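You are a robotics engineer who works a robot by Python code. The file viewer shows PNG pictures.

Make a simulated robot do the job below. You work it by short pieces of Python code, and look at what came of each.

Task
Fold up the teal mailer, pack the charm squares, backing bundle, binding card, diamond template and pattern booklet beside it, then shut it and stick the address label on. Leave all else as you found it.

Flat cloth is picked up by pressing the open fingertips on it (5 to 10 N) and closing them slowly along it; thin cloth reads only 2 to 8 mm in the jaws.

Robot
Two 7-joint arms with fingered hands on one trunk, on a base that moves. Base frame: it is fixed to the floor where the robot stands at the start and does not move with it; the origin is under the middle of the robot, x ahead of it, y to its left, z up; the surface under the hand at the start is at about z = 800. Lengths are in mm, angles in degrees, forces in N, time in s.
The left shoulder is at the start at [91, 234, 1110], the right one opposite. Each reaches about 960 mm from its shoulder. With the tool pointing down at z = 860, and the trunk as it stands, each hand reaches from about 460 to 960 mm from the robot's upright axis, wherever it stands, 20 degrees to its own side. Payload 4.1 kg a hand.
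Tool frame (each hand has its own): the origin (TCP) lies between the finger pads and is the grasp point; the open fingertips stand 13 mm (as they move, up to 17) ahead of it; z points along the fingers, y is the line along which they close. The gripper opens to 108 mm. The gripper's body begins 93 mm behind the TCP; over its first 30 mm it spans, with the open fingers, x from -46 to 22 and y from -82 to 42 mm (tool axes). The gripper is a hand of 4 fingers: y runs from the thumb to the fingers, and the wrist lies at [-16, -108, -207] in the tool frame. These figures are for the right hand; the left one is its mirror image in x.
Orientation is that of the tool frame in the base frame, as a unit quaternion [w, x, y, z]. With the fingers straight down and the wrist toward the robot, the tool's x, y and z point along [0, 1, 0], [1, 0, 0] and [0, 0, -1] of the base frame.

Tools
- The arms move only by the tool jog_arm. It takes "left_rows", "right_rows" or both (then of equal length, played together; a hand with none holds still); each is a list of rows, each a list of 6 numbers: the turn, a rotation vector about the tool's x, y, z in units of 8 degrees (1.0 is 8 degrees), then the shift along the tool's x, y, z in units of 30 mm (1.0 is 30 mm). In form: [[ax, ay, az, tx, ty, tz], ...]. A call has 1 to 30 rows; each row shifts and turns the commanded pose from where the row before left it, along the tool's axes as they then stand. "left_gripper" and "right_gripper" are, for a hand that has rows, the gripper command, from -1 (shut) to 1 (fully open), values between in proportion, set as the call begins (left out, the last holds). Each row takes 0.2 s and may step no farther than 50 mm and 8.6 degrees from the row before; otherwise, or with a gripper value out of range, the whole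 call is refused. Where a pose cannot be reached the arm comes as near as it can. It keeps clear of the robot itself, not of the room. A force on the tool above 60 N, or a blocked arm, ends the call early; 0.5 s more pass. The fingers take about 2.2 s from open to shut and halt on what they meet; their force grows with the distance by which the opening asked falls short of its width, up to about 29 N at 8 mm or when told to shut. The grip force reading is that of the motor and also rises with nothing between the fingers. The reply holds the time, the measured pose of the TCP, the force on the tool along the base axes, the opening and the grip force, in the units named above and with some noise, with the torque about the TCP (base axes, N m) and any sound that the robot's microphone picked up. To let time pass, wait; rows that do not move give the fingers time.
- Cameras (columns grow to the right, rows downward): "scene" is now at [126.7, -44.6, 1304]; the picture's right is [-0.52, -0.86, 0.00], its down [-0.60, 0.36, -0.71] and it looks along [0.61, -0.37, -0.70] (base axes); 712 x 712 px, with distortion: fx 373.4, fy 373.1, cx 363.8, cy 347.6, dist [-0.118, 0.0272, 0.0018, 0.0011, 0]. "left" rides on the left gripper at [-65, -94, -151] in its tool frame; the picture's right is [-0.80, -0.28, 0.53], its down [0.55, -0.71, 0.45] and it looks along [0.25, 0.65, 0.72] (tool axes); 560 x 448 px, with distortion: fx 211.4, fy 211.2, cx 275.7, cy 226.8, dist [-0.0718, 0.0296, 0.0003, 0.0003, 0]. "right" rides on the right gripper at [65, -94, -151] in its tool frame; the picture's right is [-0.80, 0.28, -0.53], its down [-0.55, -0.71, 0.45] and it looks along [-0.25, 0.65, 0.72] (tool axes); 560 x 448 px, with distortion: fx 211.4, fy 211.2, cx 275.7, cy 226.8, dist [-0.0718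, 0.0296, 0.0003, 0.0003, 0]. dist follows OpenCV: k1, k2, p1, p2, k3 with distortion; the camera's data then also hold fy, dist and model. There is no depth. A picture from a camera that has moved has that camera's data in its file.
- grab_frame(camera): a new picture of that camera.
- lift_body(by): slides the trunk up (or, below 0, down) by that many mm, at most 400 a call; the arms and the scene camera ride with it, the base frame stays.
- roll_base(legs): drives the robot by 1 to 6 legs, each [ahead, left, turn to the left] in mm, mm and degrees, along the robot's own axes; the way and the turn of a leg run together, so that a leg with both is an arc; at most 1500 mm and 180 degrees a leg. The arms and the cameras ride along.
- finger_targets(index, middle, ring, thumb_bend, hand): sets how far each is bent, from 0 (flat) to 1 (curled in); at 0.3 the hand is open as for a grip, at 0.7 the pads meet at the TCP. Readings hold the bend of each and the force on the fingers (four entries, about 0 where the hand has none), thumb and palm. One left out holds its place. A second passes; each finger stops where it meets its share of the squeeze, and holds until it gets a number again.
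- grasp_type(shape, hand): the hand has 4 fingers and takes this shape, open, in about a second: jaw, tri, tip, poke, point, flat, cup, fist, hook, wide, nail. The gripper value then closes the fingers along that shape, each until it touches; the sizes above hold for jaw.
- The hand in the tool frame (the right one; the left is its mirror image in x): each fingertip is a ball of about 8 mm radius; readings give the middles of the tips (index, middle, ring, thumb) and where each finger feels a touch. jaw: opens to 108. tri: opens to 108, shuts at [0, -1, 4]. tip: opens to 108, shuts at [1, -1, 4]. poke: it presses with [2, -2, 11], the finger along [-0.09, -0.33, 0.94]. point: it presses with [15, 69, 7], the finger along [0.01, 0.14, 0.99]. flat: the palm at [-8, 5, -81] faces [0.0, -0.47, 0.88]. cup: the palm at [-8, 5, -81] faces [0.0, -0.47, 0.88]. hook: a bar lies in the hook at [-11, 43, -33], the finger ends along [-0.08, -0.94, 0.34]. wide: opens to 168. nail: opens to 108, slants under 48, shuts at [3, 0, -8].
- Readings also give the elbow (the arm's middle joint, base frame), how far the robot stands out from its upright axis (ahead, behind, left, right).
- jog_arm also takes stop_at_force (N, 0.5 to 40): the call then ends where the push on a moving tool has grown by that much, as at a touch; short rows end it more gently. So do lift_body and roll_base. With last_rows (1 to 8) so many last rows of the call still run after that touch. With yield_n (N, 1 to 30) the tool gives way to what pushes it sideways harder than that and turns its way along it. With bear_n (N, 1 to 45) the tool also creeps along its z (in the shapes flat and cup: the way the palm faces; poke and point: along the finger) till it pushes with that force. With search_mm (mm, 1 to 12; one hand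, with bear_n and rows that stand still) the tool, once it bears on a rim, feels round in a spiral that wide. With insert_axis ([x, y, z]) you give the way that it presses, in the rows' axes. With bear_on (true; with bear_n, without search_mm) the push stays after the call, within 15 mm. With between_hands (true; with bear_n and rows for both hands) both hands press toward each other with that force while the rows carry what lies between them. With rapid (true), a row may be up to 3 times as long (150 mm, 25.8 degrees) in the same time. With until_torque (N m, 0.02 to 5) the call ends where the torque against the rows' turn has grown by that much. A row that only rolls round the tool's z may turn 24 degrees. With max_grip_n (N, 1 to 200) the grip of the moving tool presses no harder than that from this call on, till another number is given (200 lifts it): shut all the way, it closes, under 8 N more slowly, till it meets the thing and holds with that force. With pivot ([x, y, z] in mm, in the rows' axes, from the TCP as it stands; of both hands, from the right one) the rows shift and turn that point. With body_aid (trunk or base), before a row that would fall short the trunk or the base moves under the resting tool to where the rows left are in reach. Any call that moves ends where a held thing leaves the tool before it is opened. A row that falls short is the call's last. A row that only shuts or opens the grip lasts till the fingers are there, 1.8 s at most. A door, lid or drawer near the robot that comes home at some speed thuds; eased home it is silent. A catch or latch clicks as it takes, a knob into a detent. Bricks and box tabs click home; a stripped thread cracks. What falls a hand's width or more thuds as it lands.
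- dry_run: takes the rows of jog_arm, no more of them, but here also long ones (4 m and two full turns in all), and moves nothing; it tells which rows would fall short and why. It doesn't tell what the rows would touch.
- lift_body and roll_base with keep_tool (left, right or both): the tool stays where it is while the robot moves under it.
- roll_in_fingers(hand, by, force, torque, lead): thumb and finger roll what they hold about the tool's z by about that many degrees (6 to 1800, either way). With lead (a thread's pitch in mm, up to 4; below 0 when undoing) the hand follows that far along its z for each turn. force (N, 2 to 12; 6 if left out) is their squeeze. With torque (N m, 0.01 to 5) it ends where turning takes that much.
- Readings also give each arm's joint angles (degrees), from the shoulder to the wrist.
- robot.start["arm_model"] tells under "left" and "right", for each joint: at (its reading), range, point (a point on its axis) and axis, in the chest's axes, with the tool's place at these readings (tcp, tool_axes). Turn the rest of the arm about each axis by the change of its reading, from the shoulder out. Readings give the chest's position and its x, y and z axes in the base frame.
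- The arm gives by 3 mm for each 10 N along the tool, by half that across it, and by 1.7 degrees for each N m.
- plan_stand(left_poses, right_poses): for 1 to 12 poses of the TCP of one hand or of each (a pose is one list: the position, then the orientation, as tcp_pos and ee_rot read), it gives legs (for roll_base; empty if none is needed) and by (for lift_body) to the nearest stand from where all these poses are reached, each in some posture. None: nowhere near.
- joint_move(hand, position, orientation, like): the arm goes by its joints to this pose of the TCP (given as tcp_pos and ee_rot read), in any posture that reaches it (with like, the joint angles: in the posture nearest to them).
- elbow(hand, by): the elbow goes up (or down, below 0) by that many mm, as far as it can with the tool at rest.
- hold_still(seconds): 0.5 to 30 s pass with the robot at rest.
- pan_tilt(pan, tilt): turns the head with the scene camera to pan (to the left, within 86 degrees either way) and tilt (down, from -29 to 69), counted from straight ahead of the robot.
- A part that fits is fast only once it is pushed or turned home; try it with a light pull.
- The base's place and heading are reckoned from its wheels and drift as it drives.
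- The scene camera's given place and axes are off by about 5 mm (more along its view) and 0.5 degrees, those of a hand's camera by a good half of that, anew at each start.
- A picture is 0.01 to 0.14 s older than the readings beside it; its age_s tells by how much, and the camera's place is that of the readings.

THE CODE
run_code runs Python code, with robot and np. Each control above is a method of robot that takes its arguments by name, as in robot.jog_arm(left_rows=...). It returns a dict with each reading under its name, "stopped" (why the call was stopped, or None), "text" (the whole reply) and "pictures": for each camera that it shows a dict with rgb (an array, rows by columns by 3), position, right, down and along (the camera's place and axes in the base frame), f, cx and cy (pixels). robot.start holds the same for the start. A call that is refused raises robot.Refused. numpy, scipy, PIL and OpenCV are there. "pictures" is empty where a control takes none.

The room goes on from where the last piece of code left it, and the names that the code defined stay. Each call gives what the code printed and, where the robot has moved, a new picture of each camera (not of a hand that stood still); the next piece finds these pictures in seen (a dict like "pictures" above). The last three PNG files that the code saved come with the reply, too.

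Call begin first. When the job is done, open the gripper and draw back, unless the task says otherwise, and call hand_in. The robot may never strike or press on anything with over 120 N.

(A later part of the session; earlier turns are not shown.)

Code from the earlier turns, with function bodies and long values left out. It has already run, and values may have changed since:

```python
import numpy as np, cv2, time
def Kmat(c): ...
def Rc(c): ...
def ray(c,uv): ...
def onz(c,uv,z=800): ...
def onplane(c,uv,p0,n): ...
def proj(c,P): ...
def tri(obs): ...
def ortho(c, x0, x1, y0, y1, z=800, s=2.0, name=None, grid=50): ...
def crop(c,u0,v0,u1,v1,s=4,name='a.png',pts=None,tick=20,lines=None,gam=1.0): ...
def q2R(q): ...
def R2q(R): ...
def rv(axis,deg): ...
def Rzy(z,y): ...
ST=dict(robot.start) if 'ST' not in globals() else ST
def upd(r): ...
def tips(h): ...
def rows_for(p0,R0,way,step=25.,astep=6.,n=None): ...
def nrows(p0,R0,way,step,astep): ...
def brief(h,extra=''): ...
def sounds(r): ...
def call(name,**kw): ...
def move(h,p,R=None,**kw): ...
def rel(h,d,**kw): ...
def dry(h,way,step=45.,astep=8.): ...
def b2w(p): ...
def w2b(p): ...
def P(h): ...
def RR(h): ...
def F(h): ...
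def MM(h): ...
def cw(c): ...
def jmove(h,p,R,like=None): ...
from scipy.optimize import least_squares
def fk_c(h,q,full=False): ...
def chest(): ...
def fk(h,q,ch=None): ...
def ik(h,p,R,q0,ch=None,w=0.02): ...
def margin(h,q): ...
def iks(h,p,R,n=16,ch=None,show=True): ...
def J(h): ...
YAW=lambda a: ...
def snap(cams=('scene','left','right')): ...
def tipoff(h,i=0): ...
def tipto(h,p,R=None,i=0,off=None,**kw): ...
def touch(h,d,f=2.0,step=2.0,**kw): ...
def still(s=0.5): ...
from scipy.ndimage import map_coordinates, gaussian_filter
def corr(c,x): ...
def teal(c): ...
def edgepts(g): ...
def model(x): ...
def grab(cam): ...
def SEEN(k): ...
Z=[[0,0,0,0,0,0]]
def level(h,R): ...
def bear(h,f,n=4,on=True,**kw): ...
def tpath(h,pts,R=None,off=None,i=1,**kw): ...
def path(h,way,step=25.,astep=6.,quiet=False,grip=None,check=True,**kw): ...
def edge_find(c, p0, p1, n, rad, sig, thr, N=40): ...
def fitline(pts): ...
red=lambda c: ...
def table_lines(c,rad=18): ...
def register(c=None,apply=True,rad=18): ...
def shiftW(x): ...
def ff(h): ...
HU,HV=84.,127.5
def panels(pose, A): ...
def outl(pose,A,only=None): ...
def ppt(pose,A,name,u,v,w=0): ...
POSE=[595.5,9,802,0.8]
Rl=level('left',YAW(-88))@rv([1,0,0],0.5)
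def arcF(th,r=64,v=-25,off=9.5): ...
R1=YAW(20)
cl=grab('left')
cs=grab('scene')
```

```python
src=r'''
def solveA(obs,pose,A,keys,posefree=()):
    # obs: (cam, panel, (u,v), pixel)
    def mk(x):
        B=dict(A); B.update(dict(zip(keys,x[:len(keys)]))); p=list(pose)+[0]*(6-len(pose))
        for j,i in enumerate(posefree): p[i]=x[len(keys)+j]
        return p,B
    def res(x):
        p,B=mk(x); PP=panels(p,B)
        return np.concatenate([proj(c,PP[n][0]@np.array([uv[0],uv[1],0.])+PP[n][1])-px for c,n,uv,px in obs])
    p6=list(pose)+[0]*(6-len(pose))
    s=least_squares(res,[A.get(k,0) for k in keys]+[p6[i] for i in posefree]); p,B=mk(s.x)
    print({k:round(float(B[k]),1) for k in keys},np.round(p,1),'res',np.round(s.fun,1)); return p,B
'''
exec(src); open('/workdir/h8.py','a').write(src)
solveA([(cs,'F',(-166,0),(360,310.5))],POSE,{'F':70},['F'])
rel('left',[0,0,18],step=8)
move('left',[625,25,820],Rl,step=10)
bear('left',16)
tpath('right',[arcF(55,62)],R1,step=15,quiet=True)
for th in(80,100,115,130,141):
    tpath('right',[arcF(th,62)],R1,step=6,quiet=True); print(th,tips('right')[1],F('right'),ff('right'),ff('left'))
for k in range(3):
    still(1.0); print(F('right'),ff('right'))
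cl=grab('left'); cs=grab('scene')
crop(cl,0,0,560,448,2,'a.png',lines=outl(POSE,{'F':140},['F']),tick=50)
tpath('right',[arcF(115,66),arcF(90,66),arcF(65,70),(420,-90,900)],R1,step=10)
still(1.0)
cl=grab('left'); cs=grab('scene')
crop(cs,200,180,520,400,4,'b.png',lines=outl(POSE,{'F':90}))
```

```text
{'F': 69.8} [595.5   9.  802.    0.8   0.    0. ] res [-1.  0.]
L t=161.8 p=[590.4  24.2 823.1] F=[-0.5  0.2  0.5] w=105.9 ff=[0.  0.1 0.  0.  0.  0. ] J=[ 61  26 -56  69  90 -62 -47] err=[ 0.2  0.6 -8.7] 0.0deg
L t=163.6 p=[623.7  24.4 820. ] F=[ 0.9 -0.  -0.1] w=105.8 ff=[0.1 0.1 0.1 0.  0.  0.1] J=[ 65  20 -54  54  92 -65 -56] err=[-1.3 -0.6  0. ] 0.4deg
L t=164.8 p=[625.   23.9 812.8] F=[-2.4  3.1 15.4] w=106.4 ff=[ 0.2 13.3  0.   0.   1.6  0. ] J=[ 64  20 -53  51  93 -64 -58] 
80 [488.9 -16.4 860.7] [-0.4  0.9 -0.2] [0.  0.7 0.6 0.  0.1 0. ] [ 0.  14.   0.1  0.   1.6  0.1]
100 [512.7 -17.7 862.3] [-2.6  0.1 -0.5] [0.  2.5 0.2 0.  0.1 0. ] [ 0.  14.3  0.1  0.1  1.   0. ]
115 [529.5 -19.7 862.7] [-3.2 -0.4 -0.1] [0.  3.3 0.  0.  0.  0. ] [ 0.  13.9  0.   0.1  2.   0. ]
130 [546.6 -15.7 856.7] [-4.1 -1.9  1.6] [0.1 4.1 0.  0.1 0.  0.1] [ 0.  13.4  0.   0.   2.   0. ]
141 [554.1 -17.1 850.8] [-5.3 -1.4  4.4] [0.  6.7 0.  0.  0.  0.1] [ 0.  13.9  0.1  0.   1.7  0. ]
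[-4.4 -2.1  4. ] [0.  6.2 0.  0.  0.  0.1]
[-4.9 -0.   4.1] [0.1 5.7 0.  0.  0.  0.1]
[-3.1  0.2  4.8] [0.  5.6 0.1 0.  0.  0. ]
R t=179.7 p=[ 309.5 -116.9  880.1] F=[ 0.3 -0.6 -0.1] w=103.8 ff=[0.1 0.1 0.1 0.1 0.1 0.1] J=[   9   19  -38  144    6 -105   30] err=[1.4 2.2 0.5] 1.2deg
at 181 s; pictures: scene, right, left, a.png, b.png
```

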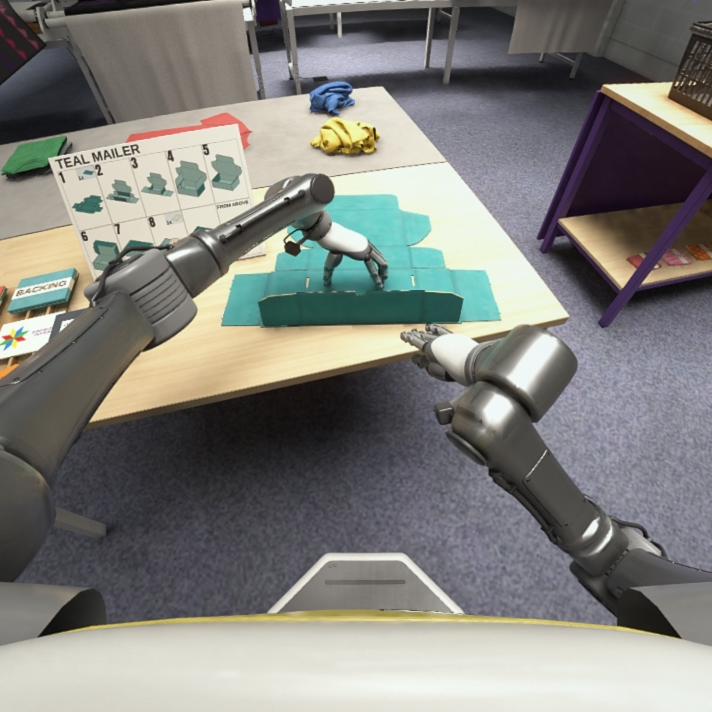

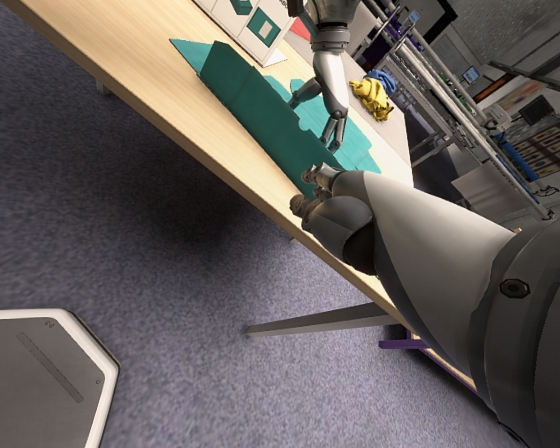

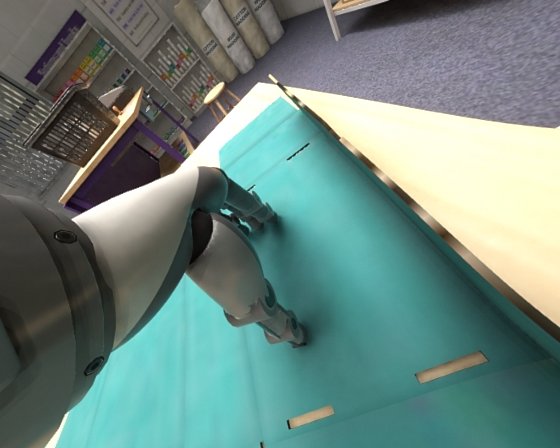

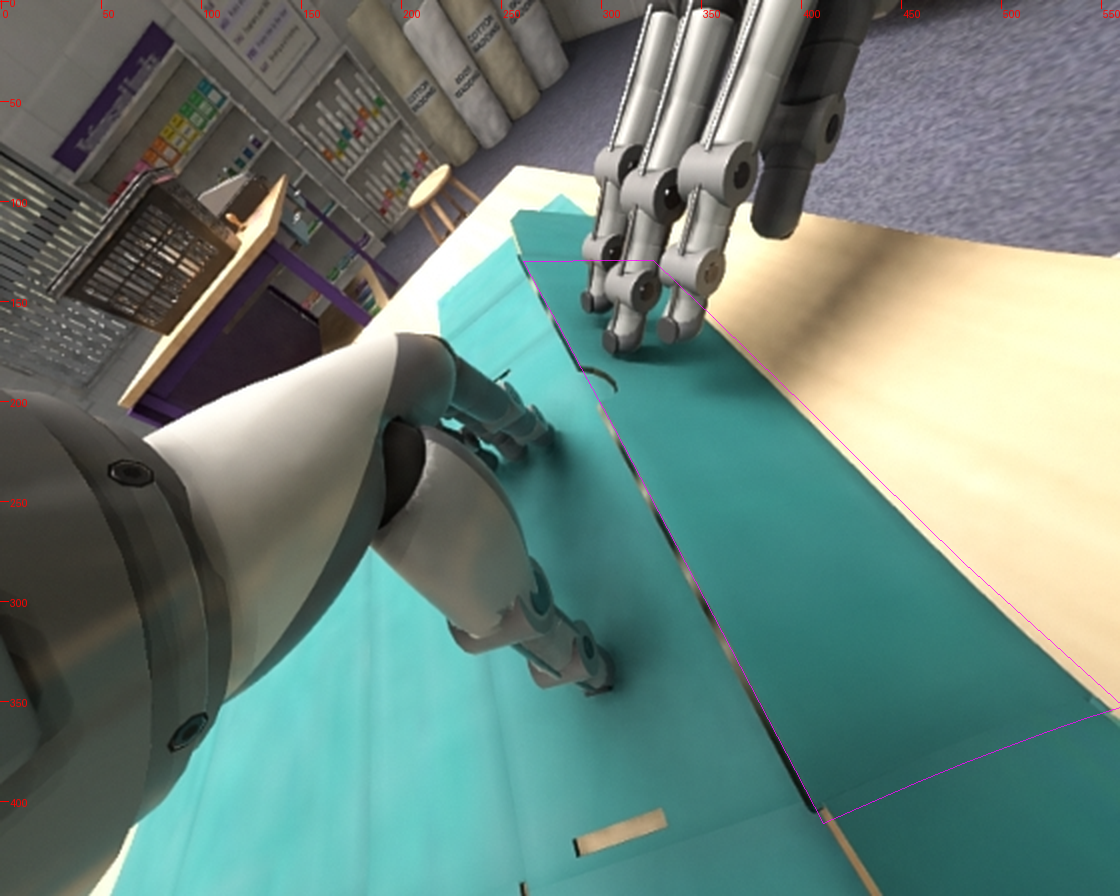

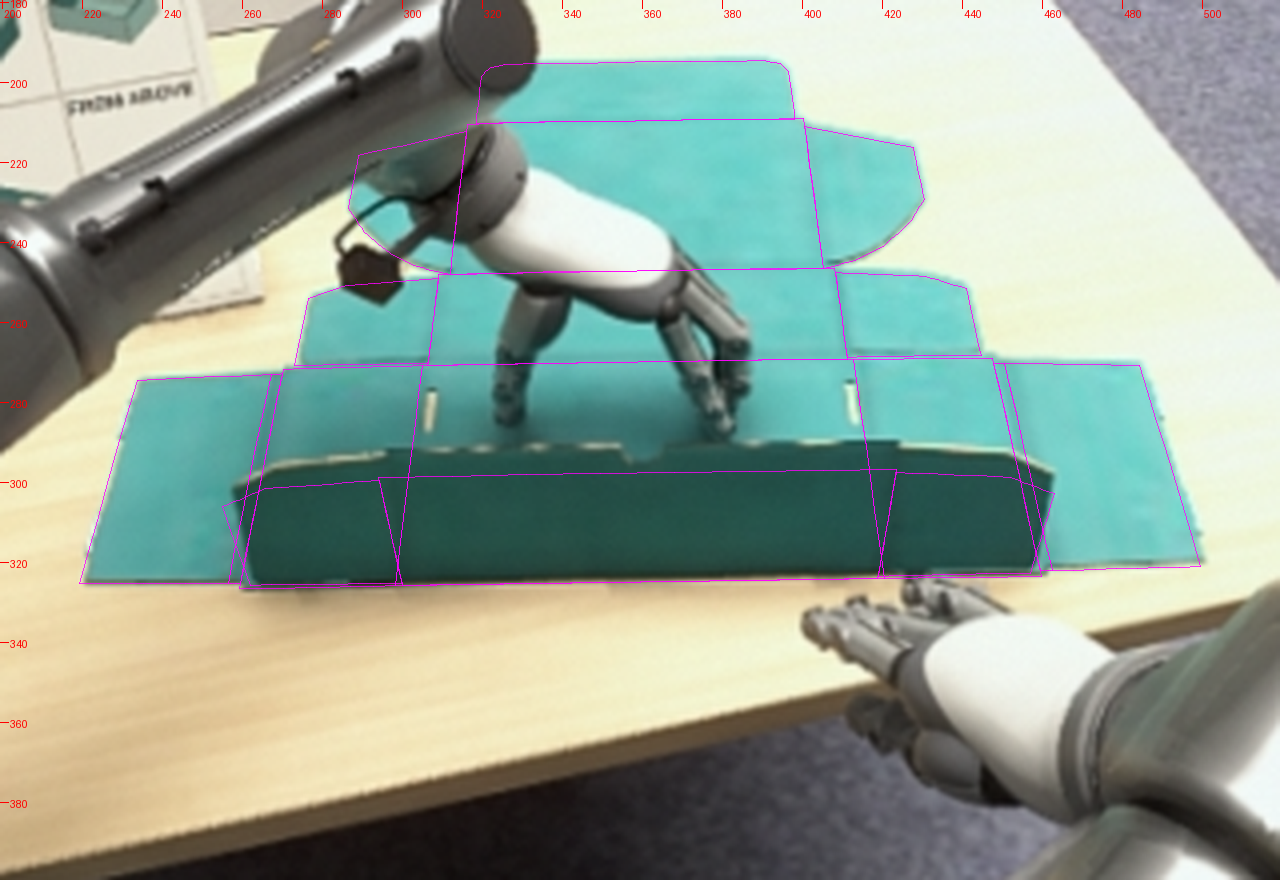

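```python
POSE=[596.3,8.5,802,0.8]
move('right',[400,-200,930],YAW(50))
move('right',[560,-290,930],YAW(88))
r=call('grasp_type',shape='nail',hand='right')
r=call('jog_arm',right_rows=Z*6,right_gripper=-0.3)
print(ST['right_fingertips'],ST['right_bend'])
r=call('finger_targets',hand='right',index=0.1)
print(ST['right_fingertips'],ST['right_bend'])
e=ppt(POSE,{},'base',0,-298); print(e)
tipto('right',[e[0],e[1]-22,835],YAW(90),i=3)
print(tips('right'))
cr=grab('right'); crop(cr,140,160,400,400,4,'a.png',pts=[e]+list(tips('right')),lines=outl(POSE,{'F':101},['iR']))
```

```text
R t=182.3 p=[ 399.4 -201.6  929.4] F=[0.  0.6 0.1] w=103.8 ff=[0.1 0.  0.  0.  0.  0. ] J=[ 20  34 -12 134  54 -96   1] err=[-0.6 -1.6 -0.6] 0.3deg
R t=184.6 p=[ 560.5 -290.5  929.6] F=[-0.3 -0.1  0.2] w=103.8 ff=[0.  0.  0.  0.  0.1 0. ] J=[ 45  39 -13  81  83 -99 -58] err=[ 0.5 -0.5 -0.4] 0.4deg
[[0.7, 25.8, -7.1], [-9.5, -3.8, -50.2], [-26.4, -8.5, -58.9], [-1.2, -26.9, -8.6]] [0.63, 0.93, 0.95, 0.3]
[[9.2, 61.6, -3.1], [-9.5, -3.8, -50.2], [-26.4, -8.5, -58.9], [-1.2, -26.9, -8.6]] [0.33, 0.93, 0.95, 0.37]
[ 600.5 -289.5  802. ]
R t=191.2 p=[ 599.4 -284.4  828.3] F=[-1.   0.4  0.3] w=100.4 ff=[0. 0. 0. 0. 0. 0.] J=[ 49  32 -19  58  78 -91 -75] err=[0.1 0.1 1.9] 0.3deg
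[[ 588.6 -197.3  839.8]
 [ 609.1 -288.3  878.5]
 [ 626.1 -292.9  887.1]
 [ 600.7 -311.4  836.9]]
at 191 s; pictures: scene, right, a.png
```

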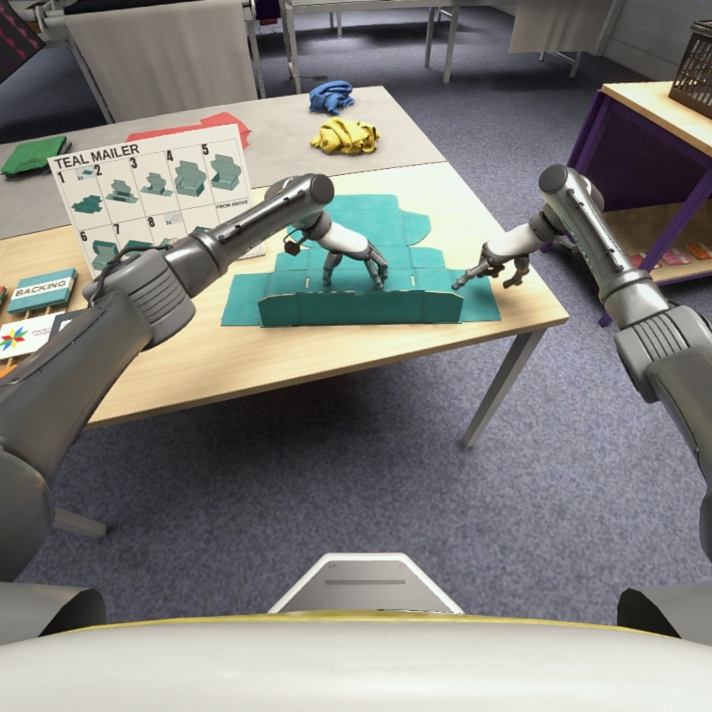

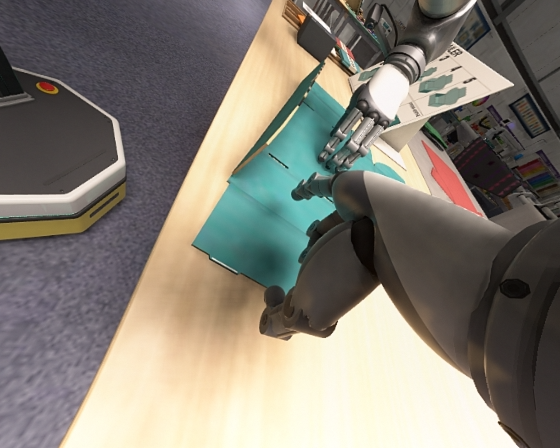

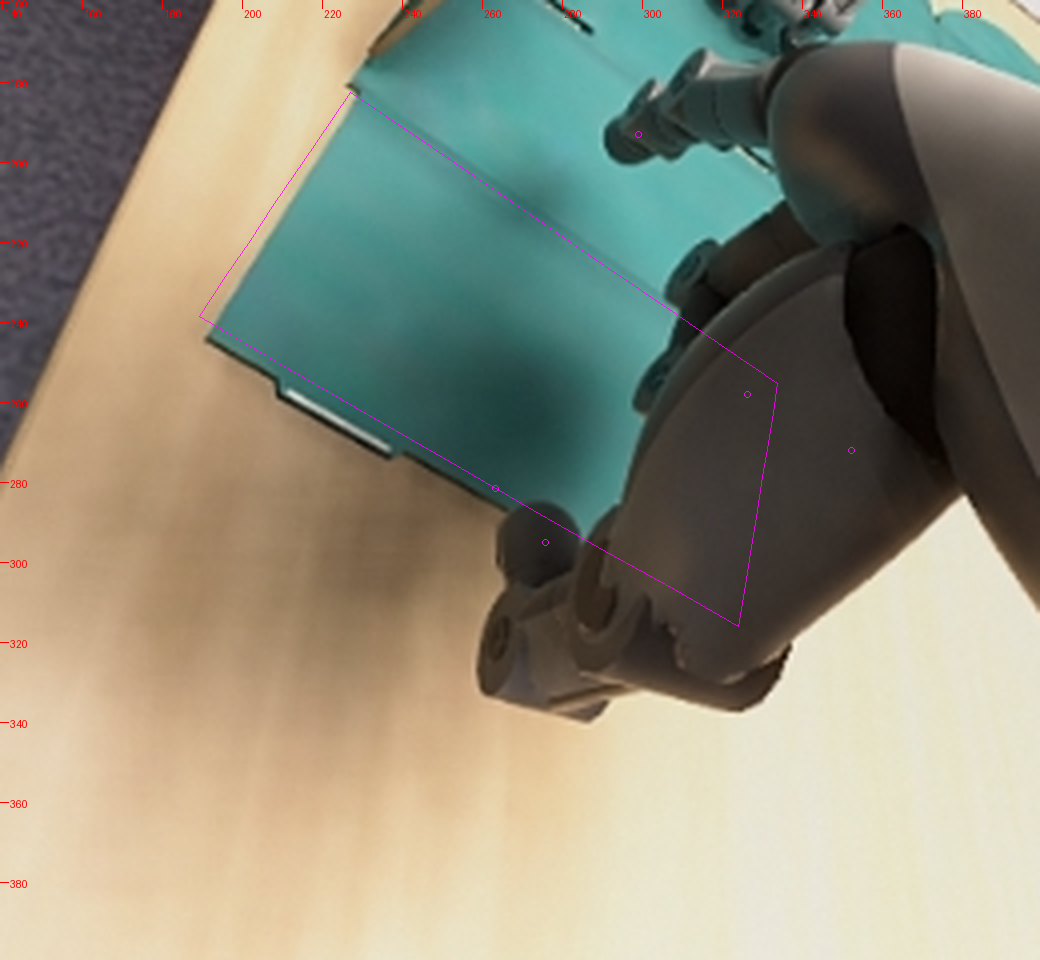

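```python
r=call('finger_targets',hand='right',index=0.0); still(0.5)
tipto('right',[e[0],e[1]-20,818],YAW(90),i=3,step=10)
bear('right',3,on=False); print(tips('right'),ST['right_touch'])
def slide(h,d,n,f):
    rows=rows_for(P(h),RR(h),[(P(h)+np.array(d,float),None)],n=[n])
    return call('jog_arm',**{h+'_rows':rows},bear_n=f)
for k in range(6):
    slide('right',[0,3,0],2,3); print(tips('right')[3],F('right'),ff('right'),ST['right_touch'][3])
    if F('right')[1]<-5: break
cr=grab('right'); crop(cr,180,220,340,370,6,'a.png',pts=[e]+list(tips('right')))
```

```text
R t=195.5 p=[ 598.1 -283.4  808.2] F=[-0.3  0.4 -0.7] w=118.2 ff=[0.  0.1 0.  0.1 0.  0. ] J=[ 49  31 -20  56  78 -90 -77] err=[-1.1 -0.8 -1.2] 0.3deg
R t=196.8 p=[ 598.5 -282.7  803.8] F=[ 0.1 -0.5  0.8] w=118.2 ff=[0.  0.  0.  0.1 0.1 0. ] J=[ 49  31 -20  56  77 -89 -77] 
[[ 585.6 -178.3  830.2]
 [ 607.8 -286.5  854. ]
 [ 624.7 -291.2  862.8]
 [ 599.7 -309.6  812.4]] [None, [-15.9, 123.8, -20.2], None, None]
[ 600.3 -306.6  808.3] [ 0.3  0.1 -0.1] [0.  0.1 0.  0.  0.  0. ] None
[ 600.6 -304.1  808.5] [ 0.9 -0.9  2.8] [0.  0.1 0.  0.  3.2 0. ] [4.6, -23.2, 0.5]
[ 600.1 -303.3  810.8] [-0.2 -1.1  3.5] [0.  0.1 0.1 0.  3.7 0. ] [3.4, -24.2, -0.2]
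[ 599.9 -299.1  809.9] [ 0.3 -1.   3.3] [0.1 0.  0.  0.  3.3 0. ] [3.7, -24.6, 0.3]
[ 599.  -296.6  809.1] [-0.7 -1.5  4.1] [0.  0.1 0.  0.  4.9 0. ] [1.8, -23.4, -0.7]
[ 599.8 -295.8  809.1] [-3.5 -3.5  5.1] [0.1 0.1 0.1 0.  7.2 0. ] [0.1, -25.4, -0.6]
at 202 s; pictures: scene, right, a.png
```

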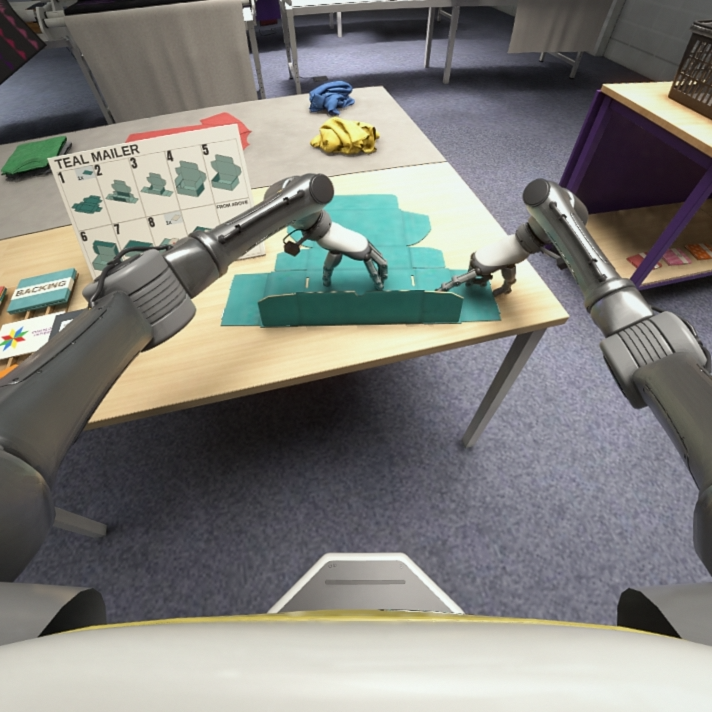

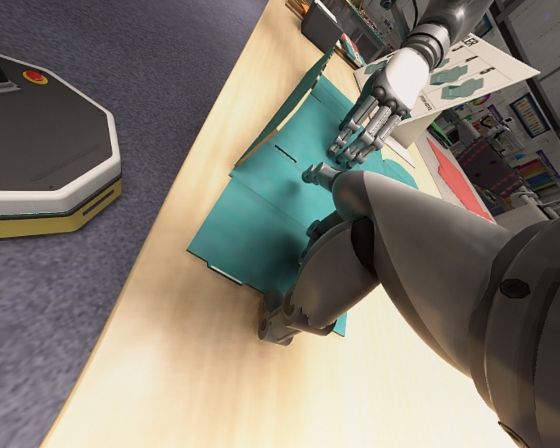

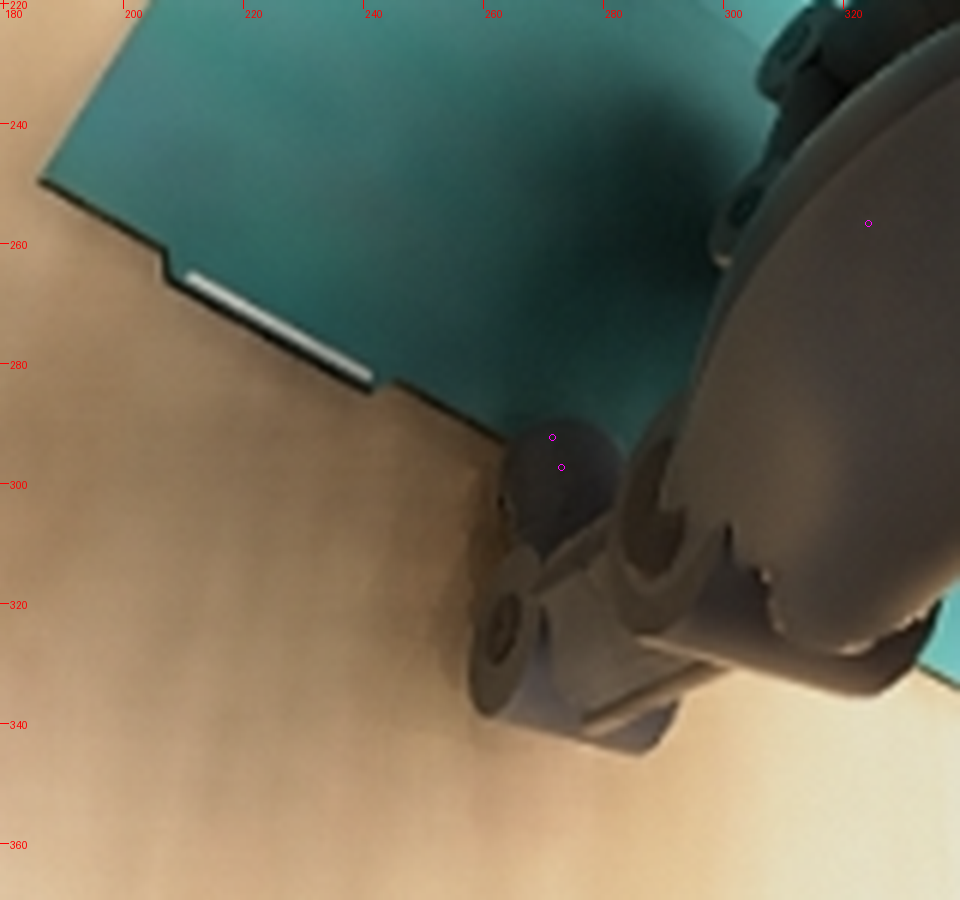

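```python
def rep(h,i): print(tips(h)[i],F(h),ff(h),ST.get(h+'_touch',[None]*4)[i])
slide('right',[0,2,0],2,3); rep('right',3)
for d in[(0,1,2),(0,0.5,3),(0,0.5,4),(0,1,6)]:
    rel('right',d,step=2,quiet=True); rep('right',3)
cr=grab('right'); crop(cr,180,220,340,370,6,'a.png',pts=[e]+list(tips('right')))
```

```text
[ 599.3 -297.3  809.5] [-1.3 -6.3  6.7] [0.  0.1 0.1 0.  9.9 0. ] [-1.7, -26.9, -0.7]
[ 600.  -295.4  808.9] [-0.9 -5.4  3. ] [0.1 0.1 0.  0.  7.1 0. ] [-3.3, -27.2, 0.6]
[ 599.5 -294.9  812.3] [-1.1 -5.6 -0.2] [0. 0. 0. 0. 6. 0.] [-6.5, -27.6, 0.9]
[ 601.7 -297.2  815.4] [-1.2 -5.6  1.2] [0.  0.  0.1 0.  4.7 0. ] [-6.4, -29.2, 2.1]
[ 601.  -294.7  821.4] [-0.7 -5.6  0.6] [0. 0. 0. 0. 6. 0.] [-7.1, -27.5, 1.1]
at 209 s; pictures: scene, right, a.png
```

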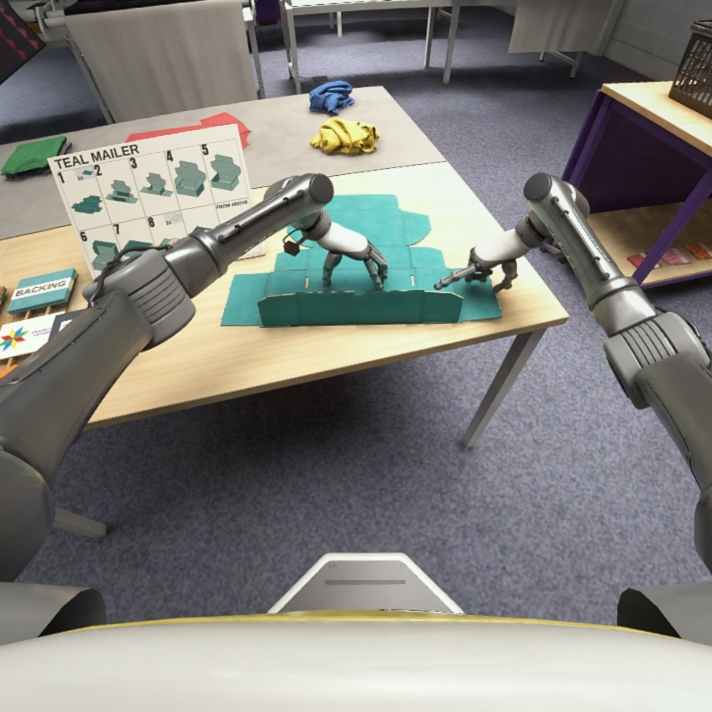

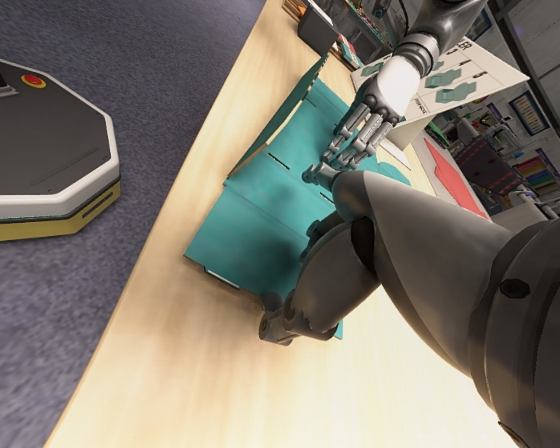

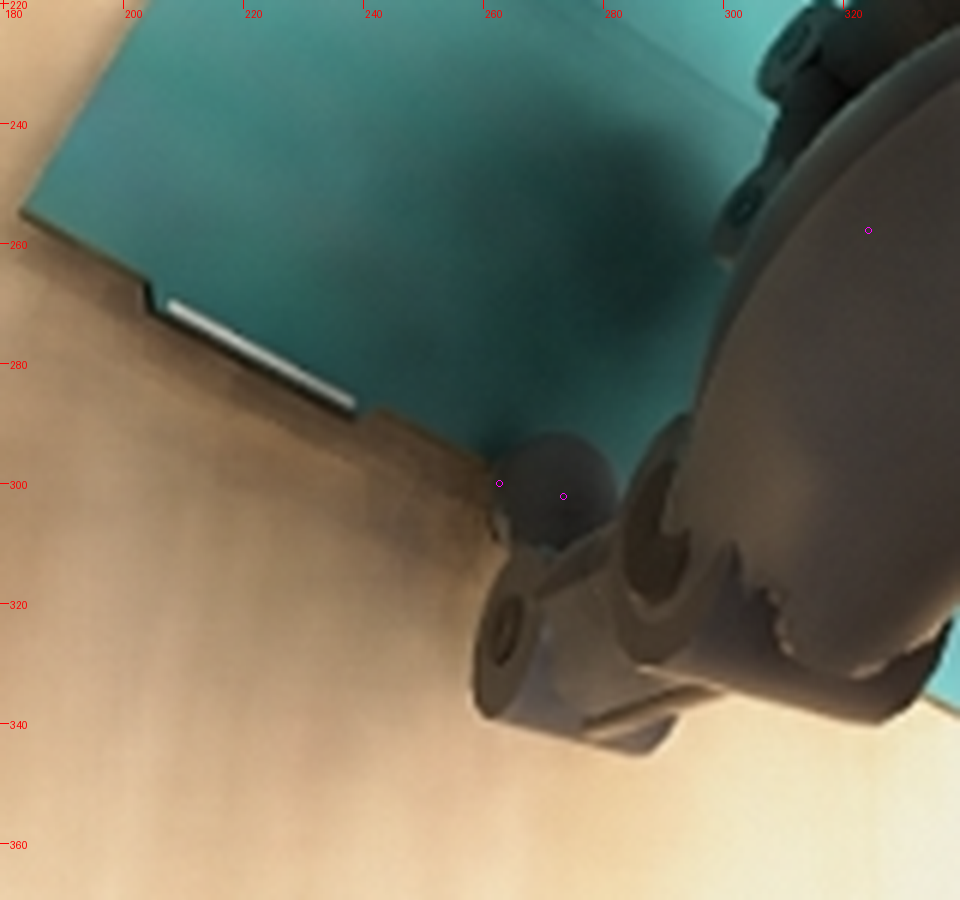

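```python
rel('right',(0,-0.5,-10),step=3,quiet=True); rep('right',3)
rel('right',(0,-15,1),step=4,quiet=True); rep('right',3)
rel('right',(-30,-10,110))
r=call('grasp_type',shape='jaw',hand='right')
cs=grab('scene');cr=grab('right')
crop(cs,200,180,520,400,4,'b.png',lines=outl(POSE,{'F':101}))
crop(cr,0,0,560,448,2,'a.png',lines=outl(POSE,{'F':101}),tick=50)
```

```text
[ 601.2 -295.4  809.9] [-0.4 -4.8 -0.1] [0.  0.  0.1 0.  6.1 0. ] [-7.2, -29.4, 0.9]
[ 600.7 -302.4  814.3] [-0.5 -0.2 -0.3] [0.1 0.1 0.  0.  0.  0. ] [-7.2, -29.4, 0.9]
R t=214.6 p=[ 569.4 -285.2  915.2] F=[ 0.   0.3 -0.7] w=117.6 ff=[0.  0.  0.1 0.  0.  0. ] J=[ 46  38 -14  78  82 -99 -61] err=[-0.1  0.4  0.5] 0.0deg
at 216 s; pictures: scene, right, b.png, a.png
```

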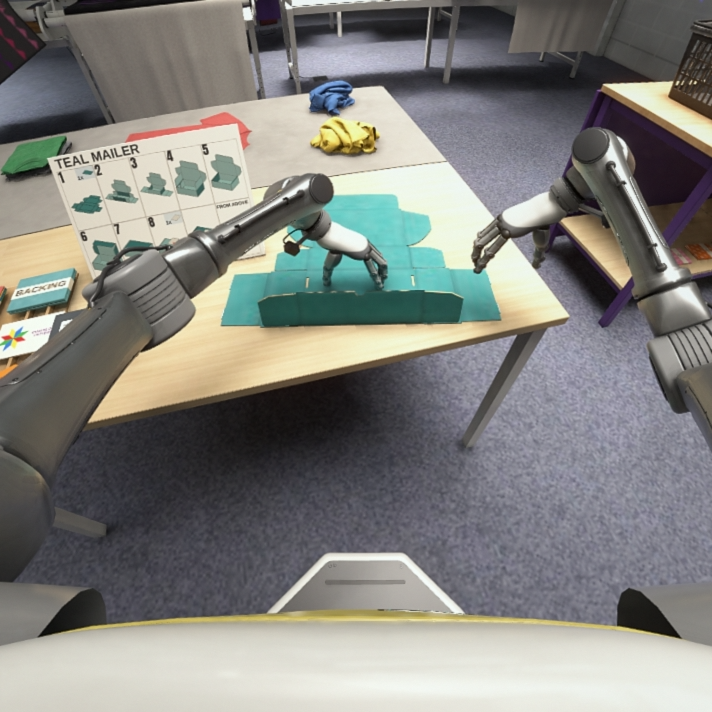

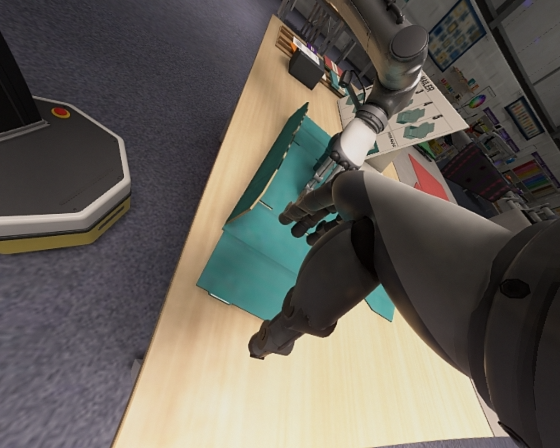

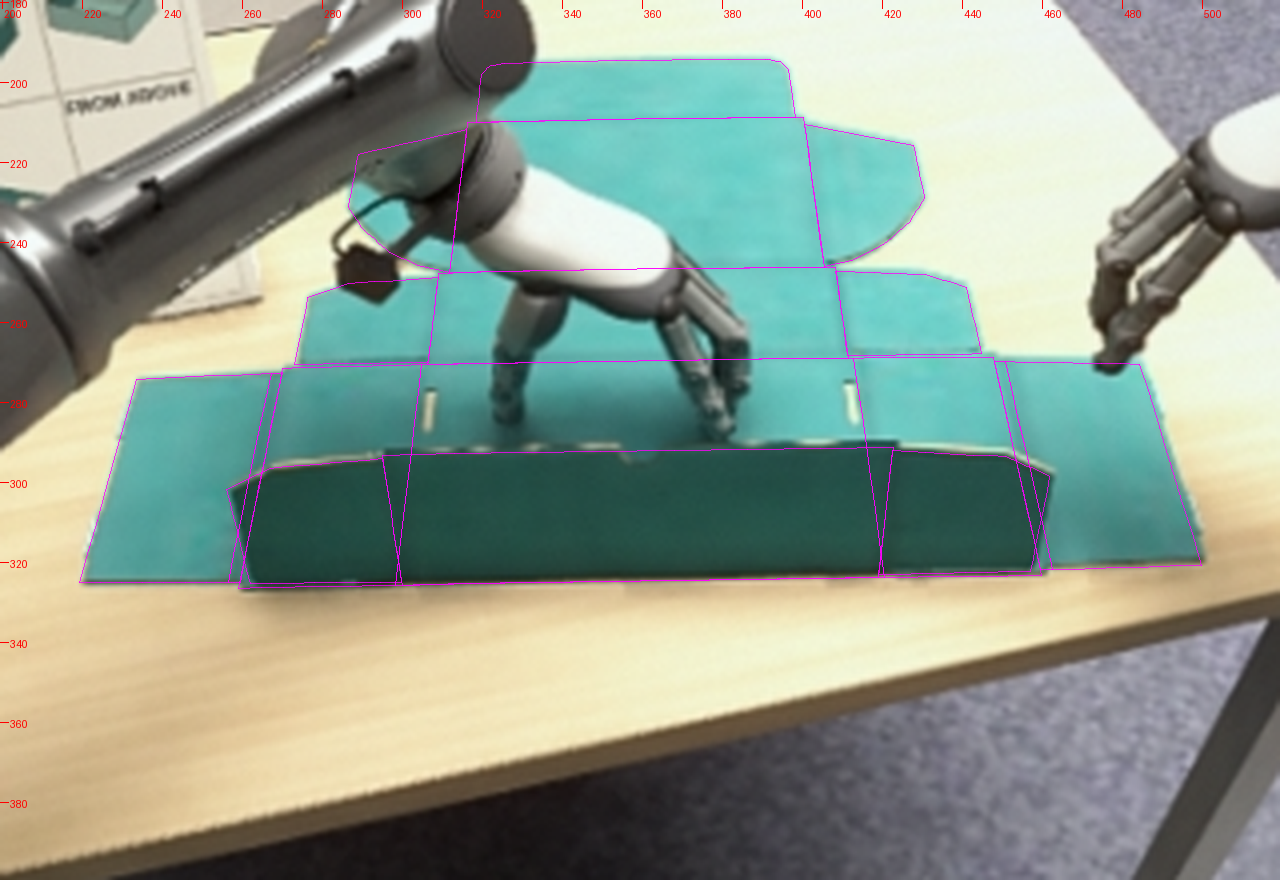

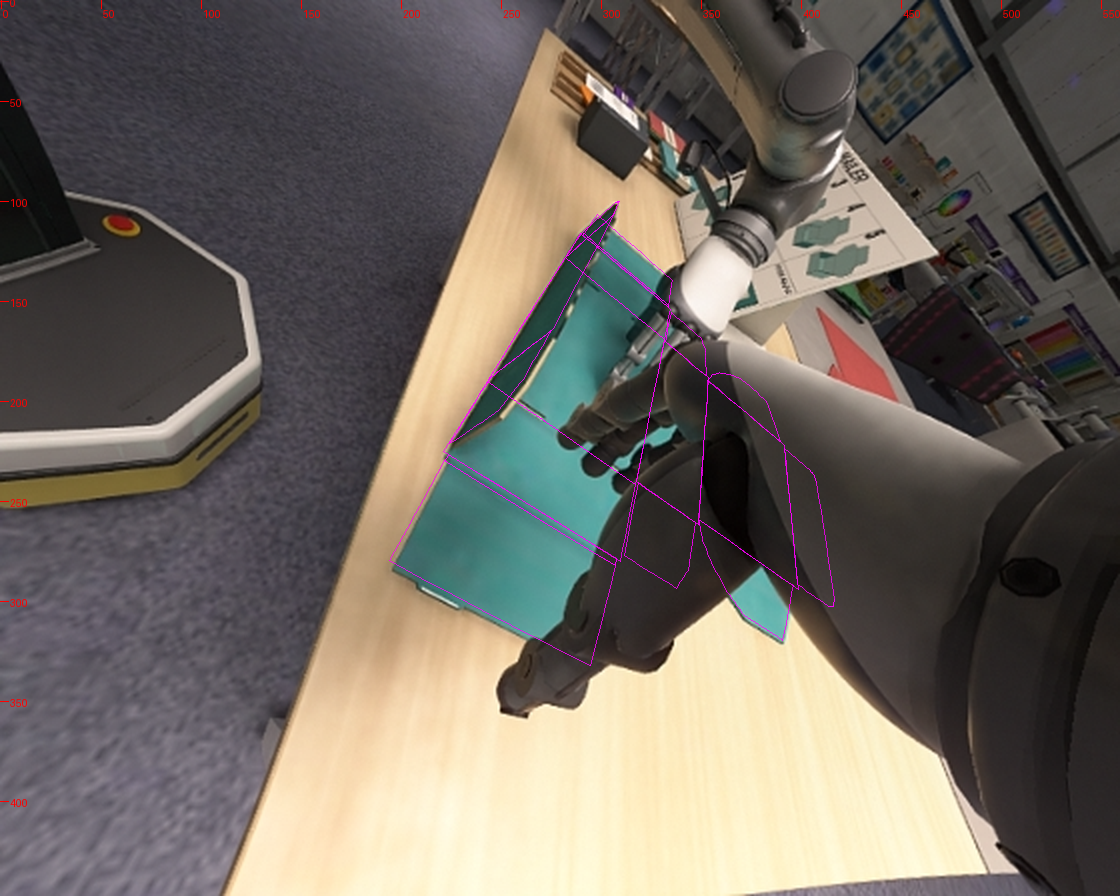

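```python
c0_,A0=chest(); print(c0_)
for ax in(130,160):
    ch=(np.array([ax+3,0,1210.]),A0)
    for yw,v in((0,-50),(20,-70),(35,-70)):
        R=YAW(yw); p=ppt(POSE,{},'base',415,v,8)-R@np.array([0,27,-7])
        q,e_=ik('right',p,R,np.array([60,30,-30,60,70,-80,0.]),ch); print(ax,yw,np.round(q),round(e_,1),fk('right',q,ch)[2][3])
    q,e_=ik('left',np.array([600,25,813.]),Rl,J('left'),ch); print('L',np.round(q),round(e_,1),fk('left',q,ch)[2][3])
```

```text
[-116.     0.1 1216.6]
130 0 [ 65.   5. -51.  32.  28. -51.  47.] 0.0 [ 561.4 -171.3 1059.3]
130 20 [ 63.  10. -45.  37.  42. -47.  15.] 0.0 [ 565.3 -211.1 1057. ]
130 35 [ 71.   9. -56.  22.  76. -42. -17.] 0.4 [ 581.8 -188.3 1102.8]
L [ 34.  35. -51. 122.  60. -70. -15.] 0.0 [432.  419.7 956.6]
160 0 [ 57.   8. -46.  49.  20. -60.  49.] 0.0 [ 575.2 -208.4 1020.5]
160 20 [ 56.  13. -42.  53.  34. -55.  21.] 0.0 [ 575.3 -247.  1019.3]
160 35 [ 59.  15. -42.  49.  50. -52.  -2.] 0.0 [ 586.4 -252.6 1038.9]
L [ 30.  35. -51. 127.  57. -72. -13.] 0.0 [441.9 422.  942.1]
at 216 s; pictures: none, as the robot has not moved
```

```python
def arcFi(th,r=66,v=-40,off=8.5):
    t=np.radians(th); return ppt(POSE,{},'base',-HU-r*np.cos(t)+off*np.sin(t),v,r*np.sin(t)+off*np.cos(t))
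R1=YAW(15)
move('right',[480,-140,940],YAW(30))
tpath('right',[(548,-45,925),(548,-45,868)],R1,step=15)
def measF():
    c=grab('scene'); p=[ppt(POSE,{'F':a},'F',-166,50) for a in(80,90,100)]
    return c,p
for th in(95,80,70,60):
    tpath('right',[arcFi(th,v=-52)],R1,step=6,quiet=True); print(th,tips('right')[1],F('right'),ff('right'))
tpath('right',[arcFi(80,v=-52),arcFi(108,v=-52)],R1,step=8)
cl=grab('left')
crop(cl,200,40,560,448,3,'a.png',lines=[outl(POSE,{'F':a},['F'])[0][1:3] for a in(85,90,95,100)],tick=50)
```

```text
R t=220.2 p=[ 477.9 -141.   939.5] F=[-0.6  0.7  0.1] w=102.6 ff=[0. 0. 0. 0. 0. 0.] J=[ 30  25 -23 123  33 -97  20] err=[-2.1 -1.  -0.5] 0.4deg
R t=222.8 p=[486.4 -52.2 872.4] F=[ 0.2  0.6 -0.5] w=102.6 ff=[0.1 0.  0.1 0.  0.  0. ] J=[ 30  14 -37 112  10 -93  36] err=[ 0.7 -0.4  0.8] 0.4deg
95 [527.1 -43.  866.4] [ 0.8 -1.   0.2] [0.6 0.  0.  0.  0.1 0.1]
80 [511.4 -45.8 869.1] [2.4 1.  0.6] [1.5 0.  0.1 0.  0.  0. ]
70 [499.2 -45.  866.6] [ 1.4 -0.4  0.5] [1.5 0.  0.  0.  0.1 0. ]
60 [485.4 -44.5 862. ] [ 1.4  0.4 -0.1] [1.5 0.  0.  0.  0.  0. ]
R t=229.8 p=[480.  -51.2 867. ] F=[-0.1 -0.3  0.2] w=103.7 ff=[0.  0.  0.  0.1 0.1 0. ] J=[ 28  14 -37 113   9 -93  36] err=[ 0.7 -0.1  1.3] 0.4deg
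at 230 s; pictures: scene, right, a.png
```

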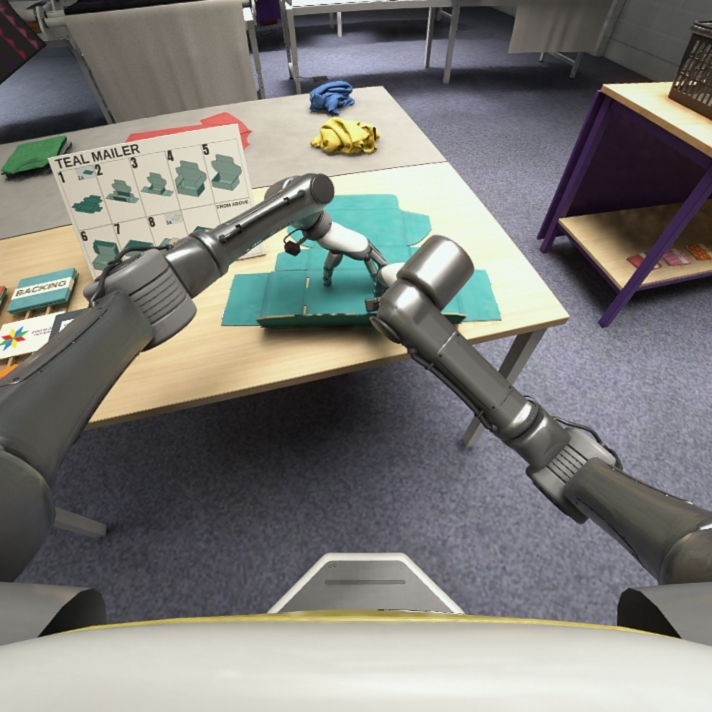

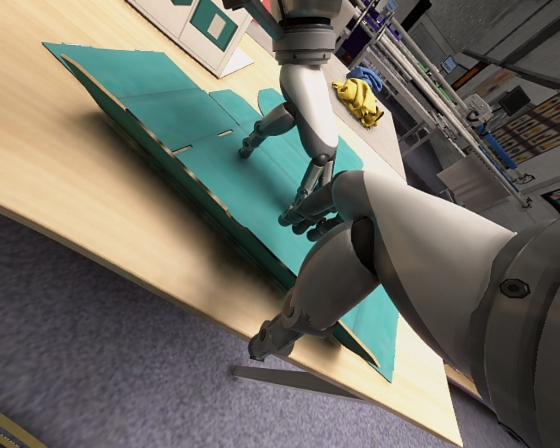

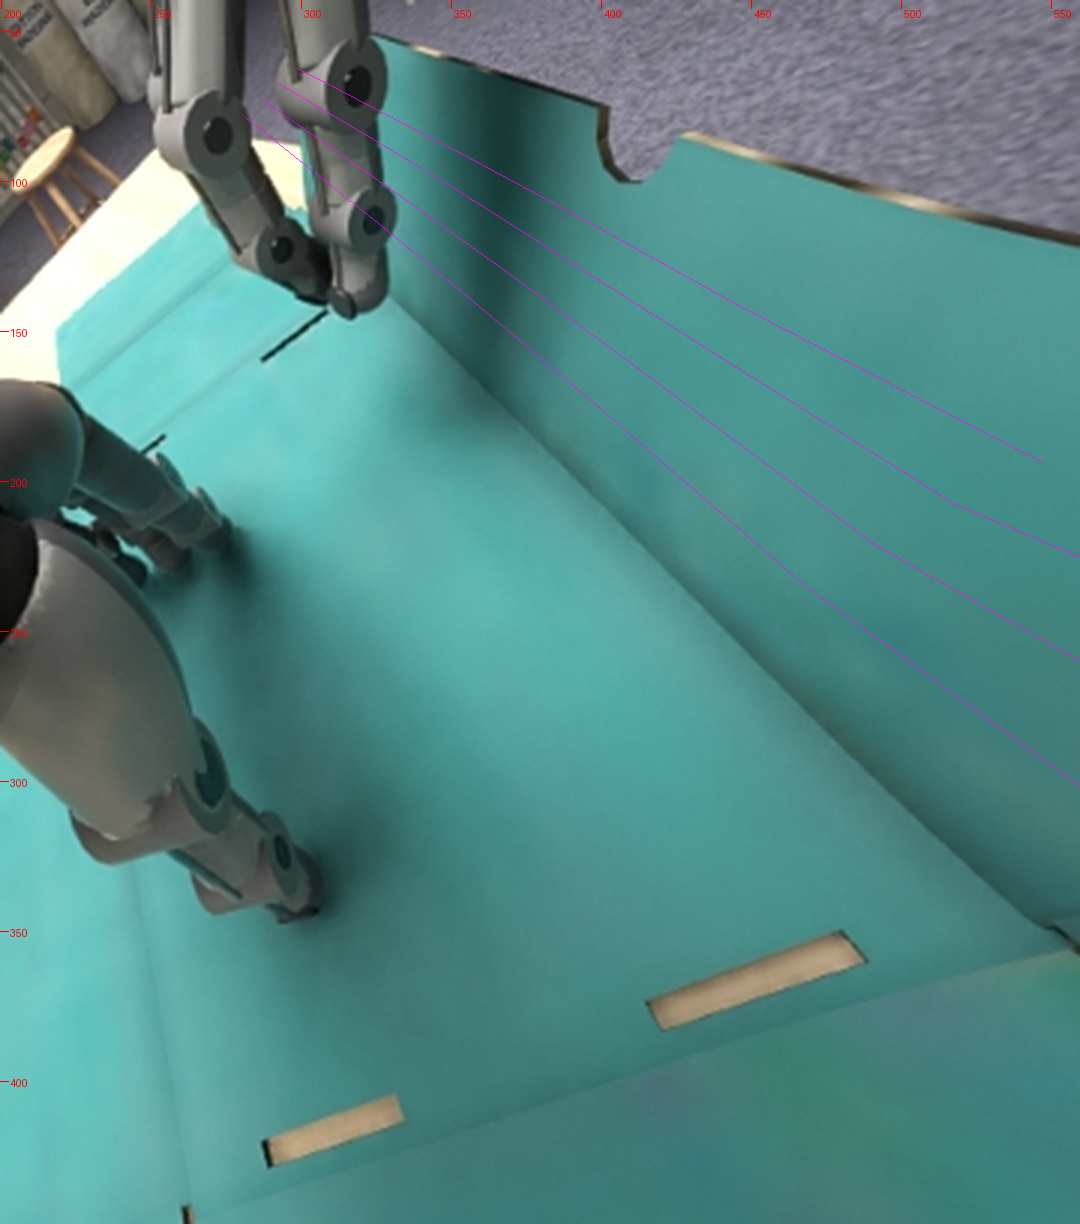

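```python
src=r'''
def angle_by_edge(c,pose,A,key,panel,pts,rng,sig=None,show=False):
    # 1-D search: angle at which the bright cut edge / strongest gradient lies on the model points
    G=c['rgb'].astype(float).mean(2); best=[]
    for a in rng:
        B=dict(A);B[key]=a; R,t,_=panels(pose,B)[panel]; uv=proj(c,np.array([(p[0],p[1],0.) for p in pts])@R.T+t)
        best.append(map_coordinates(G,[uv[:,1],uv[:,0]],order=1).mean())
    return np.array(best)
'''
exec(src)
def Fangle(c=None):
    c=c or grab('scene'); rng=np.arange(50,125,0.5)
    b=angle_by_edge(c,POSE,{},'F','F',[(-166,v) for v in np.arange(25,120,3)],rng)
    g=np.gradient(gaussian_filter(b,1.5)); return rng[np.argmax(g)]+2
print('rest',Fangle(), 'ref101',Fangle(cs))
tpath('right',[(545,-45,915),(440,-35,915),(445,-25,850)],R1,step=15)
def pushF(ths):
    for th in ths:
        tpath('right',[arcF(th,62,-25,10.5)],R1,step=6,quiet=True); print(th,tips('right')[1],F('right'),ff('right'))
    tpath('right',[arcF(ths[-1]-20,64),arcF(65,64)],R1,step=8,quiet=True); still(1); print('rest',Fangle())
pushF([70,85,100,110,118])
```

```text
rest 67.0 ref101 104.0
R t=236.2 p=[382.6 -31.4 853.1] F=[-0.4  0.1 -0.7] w=103.7 ff=[0.1 0.1 0.  0.1 0.  0. ] J=[ 22  15 -48 125   2 -99  44] err=[-0.2  0.5 -0.5] 0.4deg
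70 [480.7 -16.8 857. ] [0.6 0.3 0.9] [0.1 0.1 0.1 0.  0.  0. ]
85 [495.5 -20.4 861.5] [-1.   0.2  0.9] [0.  1.1 0.1 0.  0.  0.1]
100 [515.  -16.8 863.1] [-1.1  0.1  0.4] [0.  1.5 0.  0.  0.1 0. ]
110 [523.3 -14.7 862.6] [-1.8  0.3  0.1] [0.  1.4 0.4 0.  0.  0. ]
118 [533.5 -17.7 862.7] [-3.5  0.4  0.2] [0.  0.3 2.3 0.  0.  0. ]
rest 81.5
at 245 s; pictures: scene, right
```

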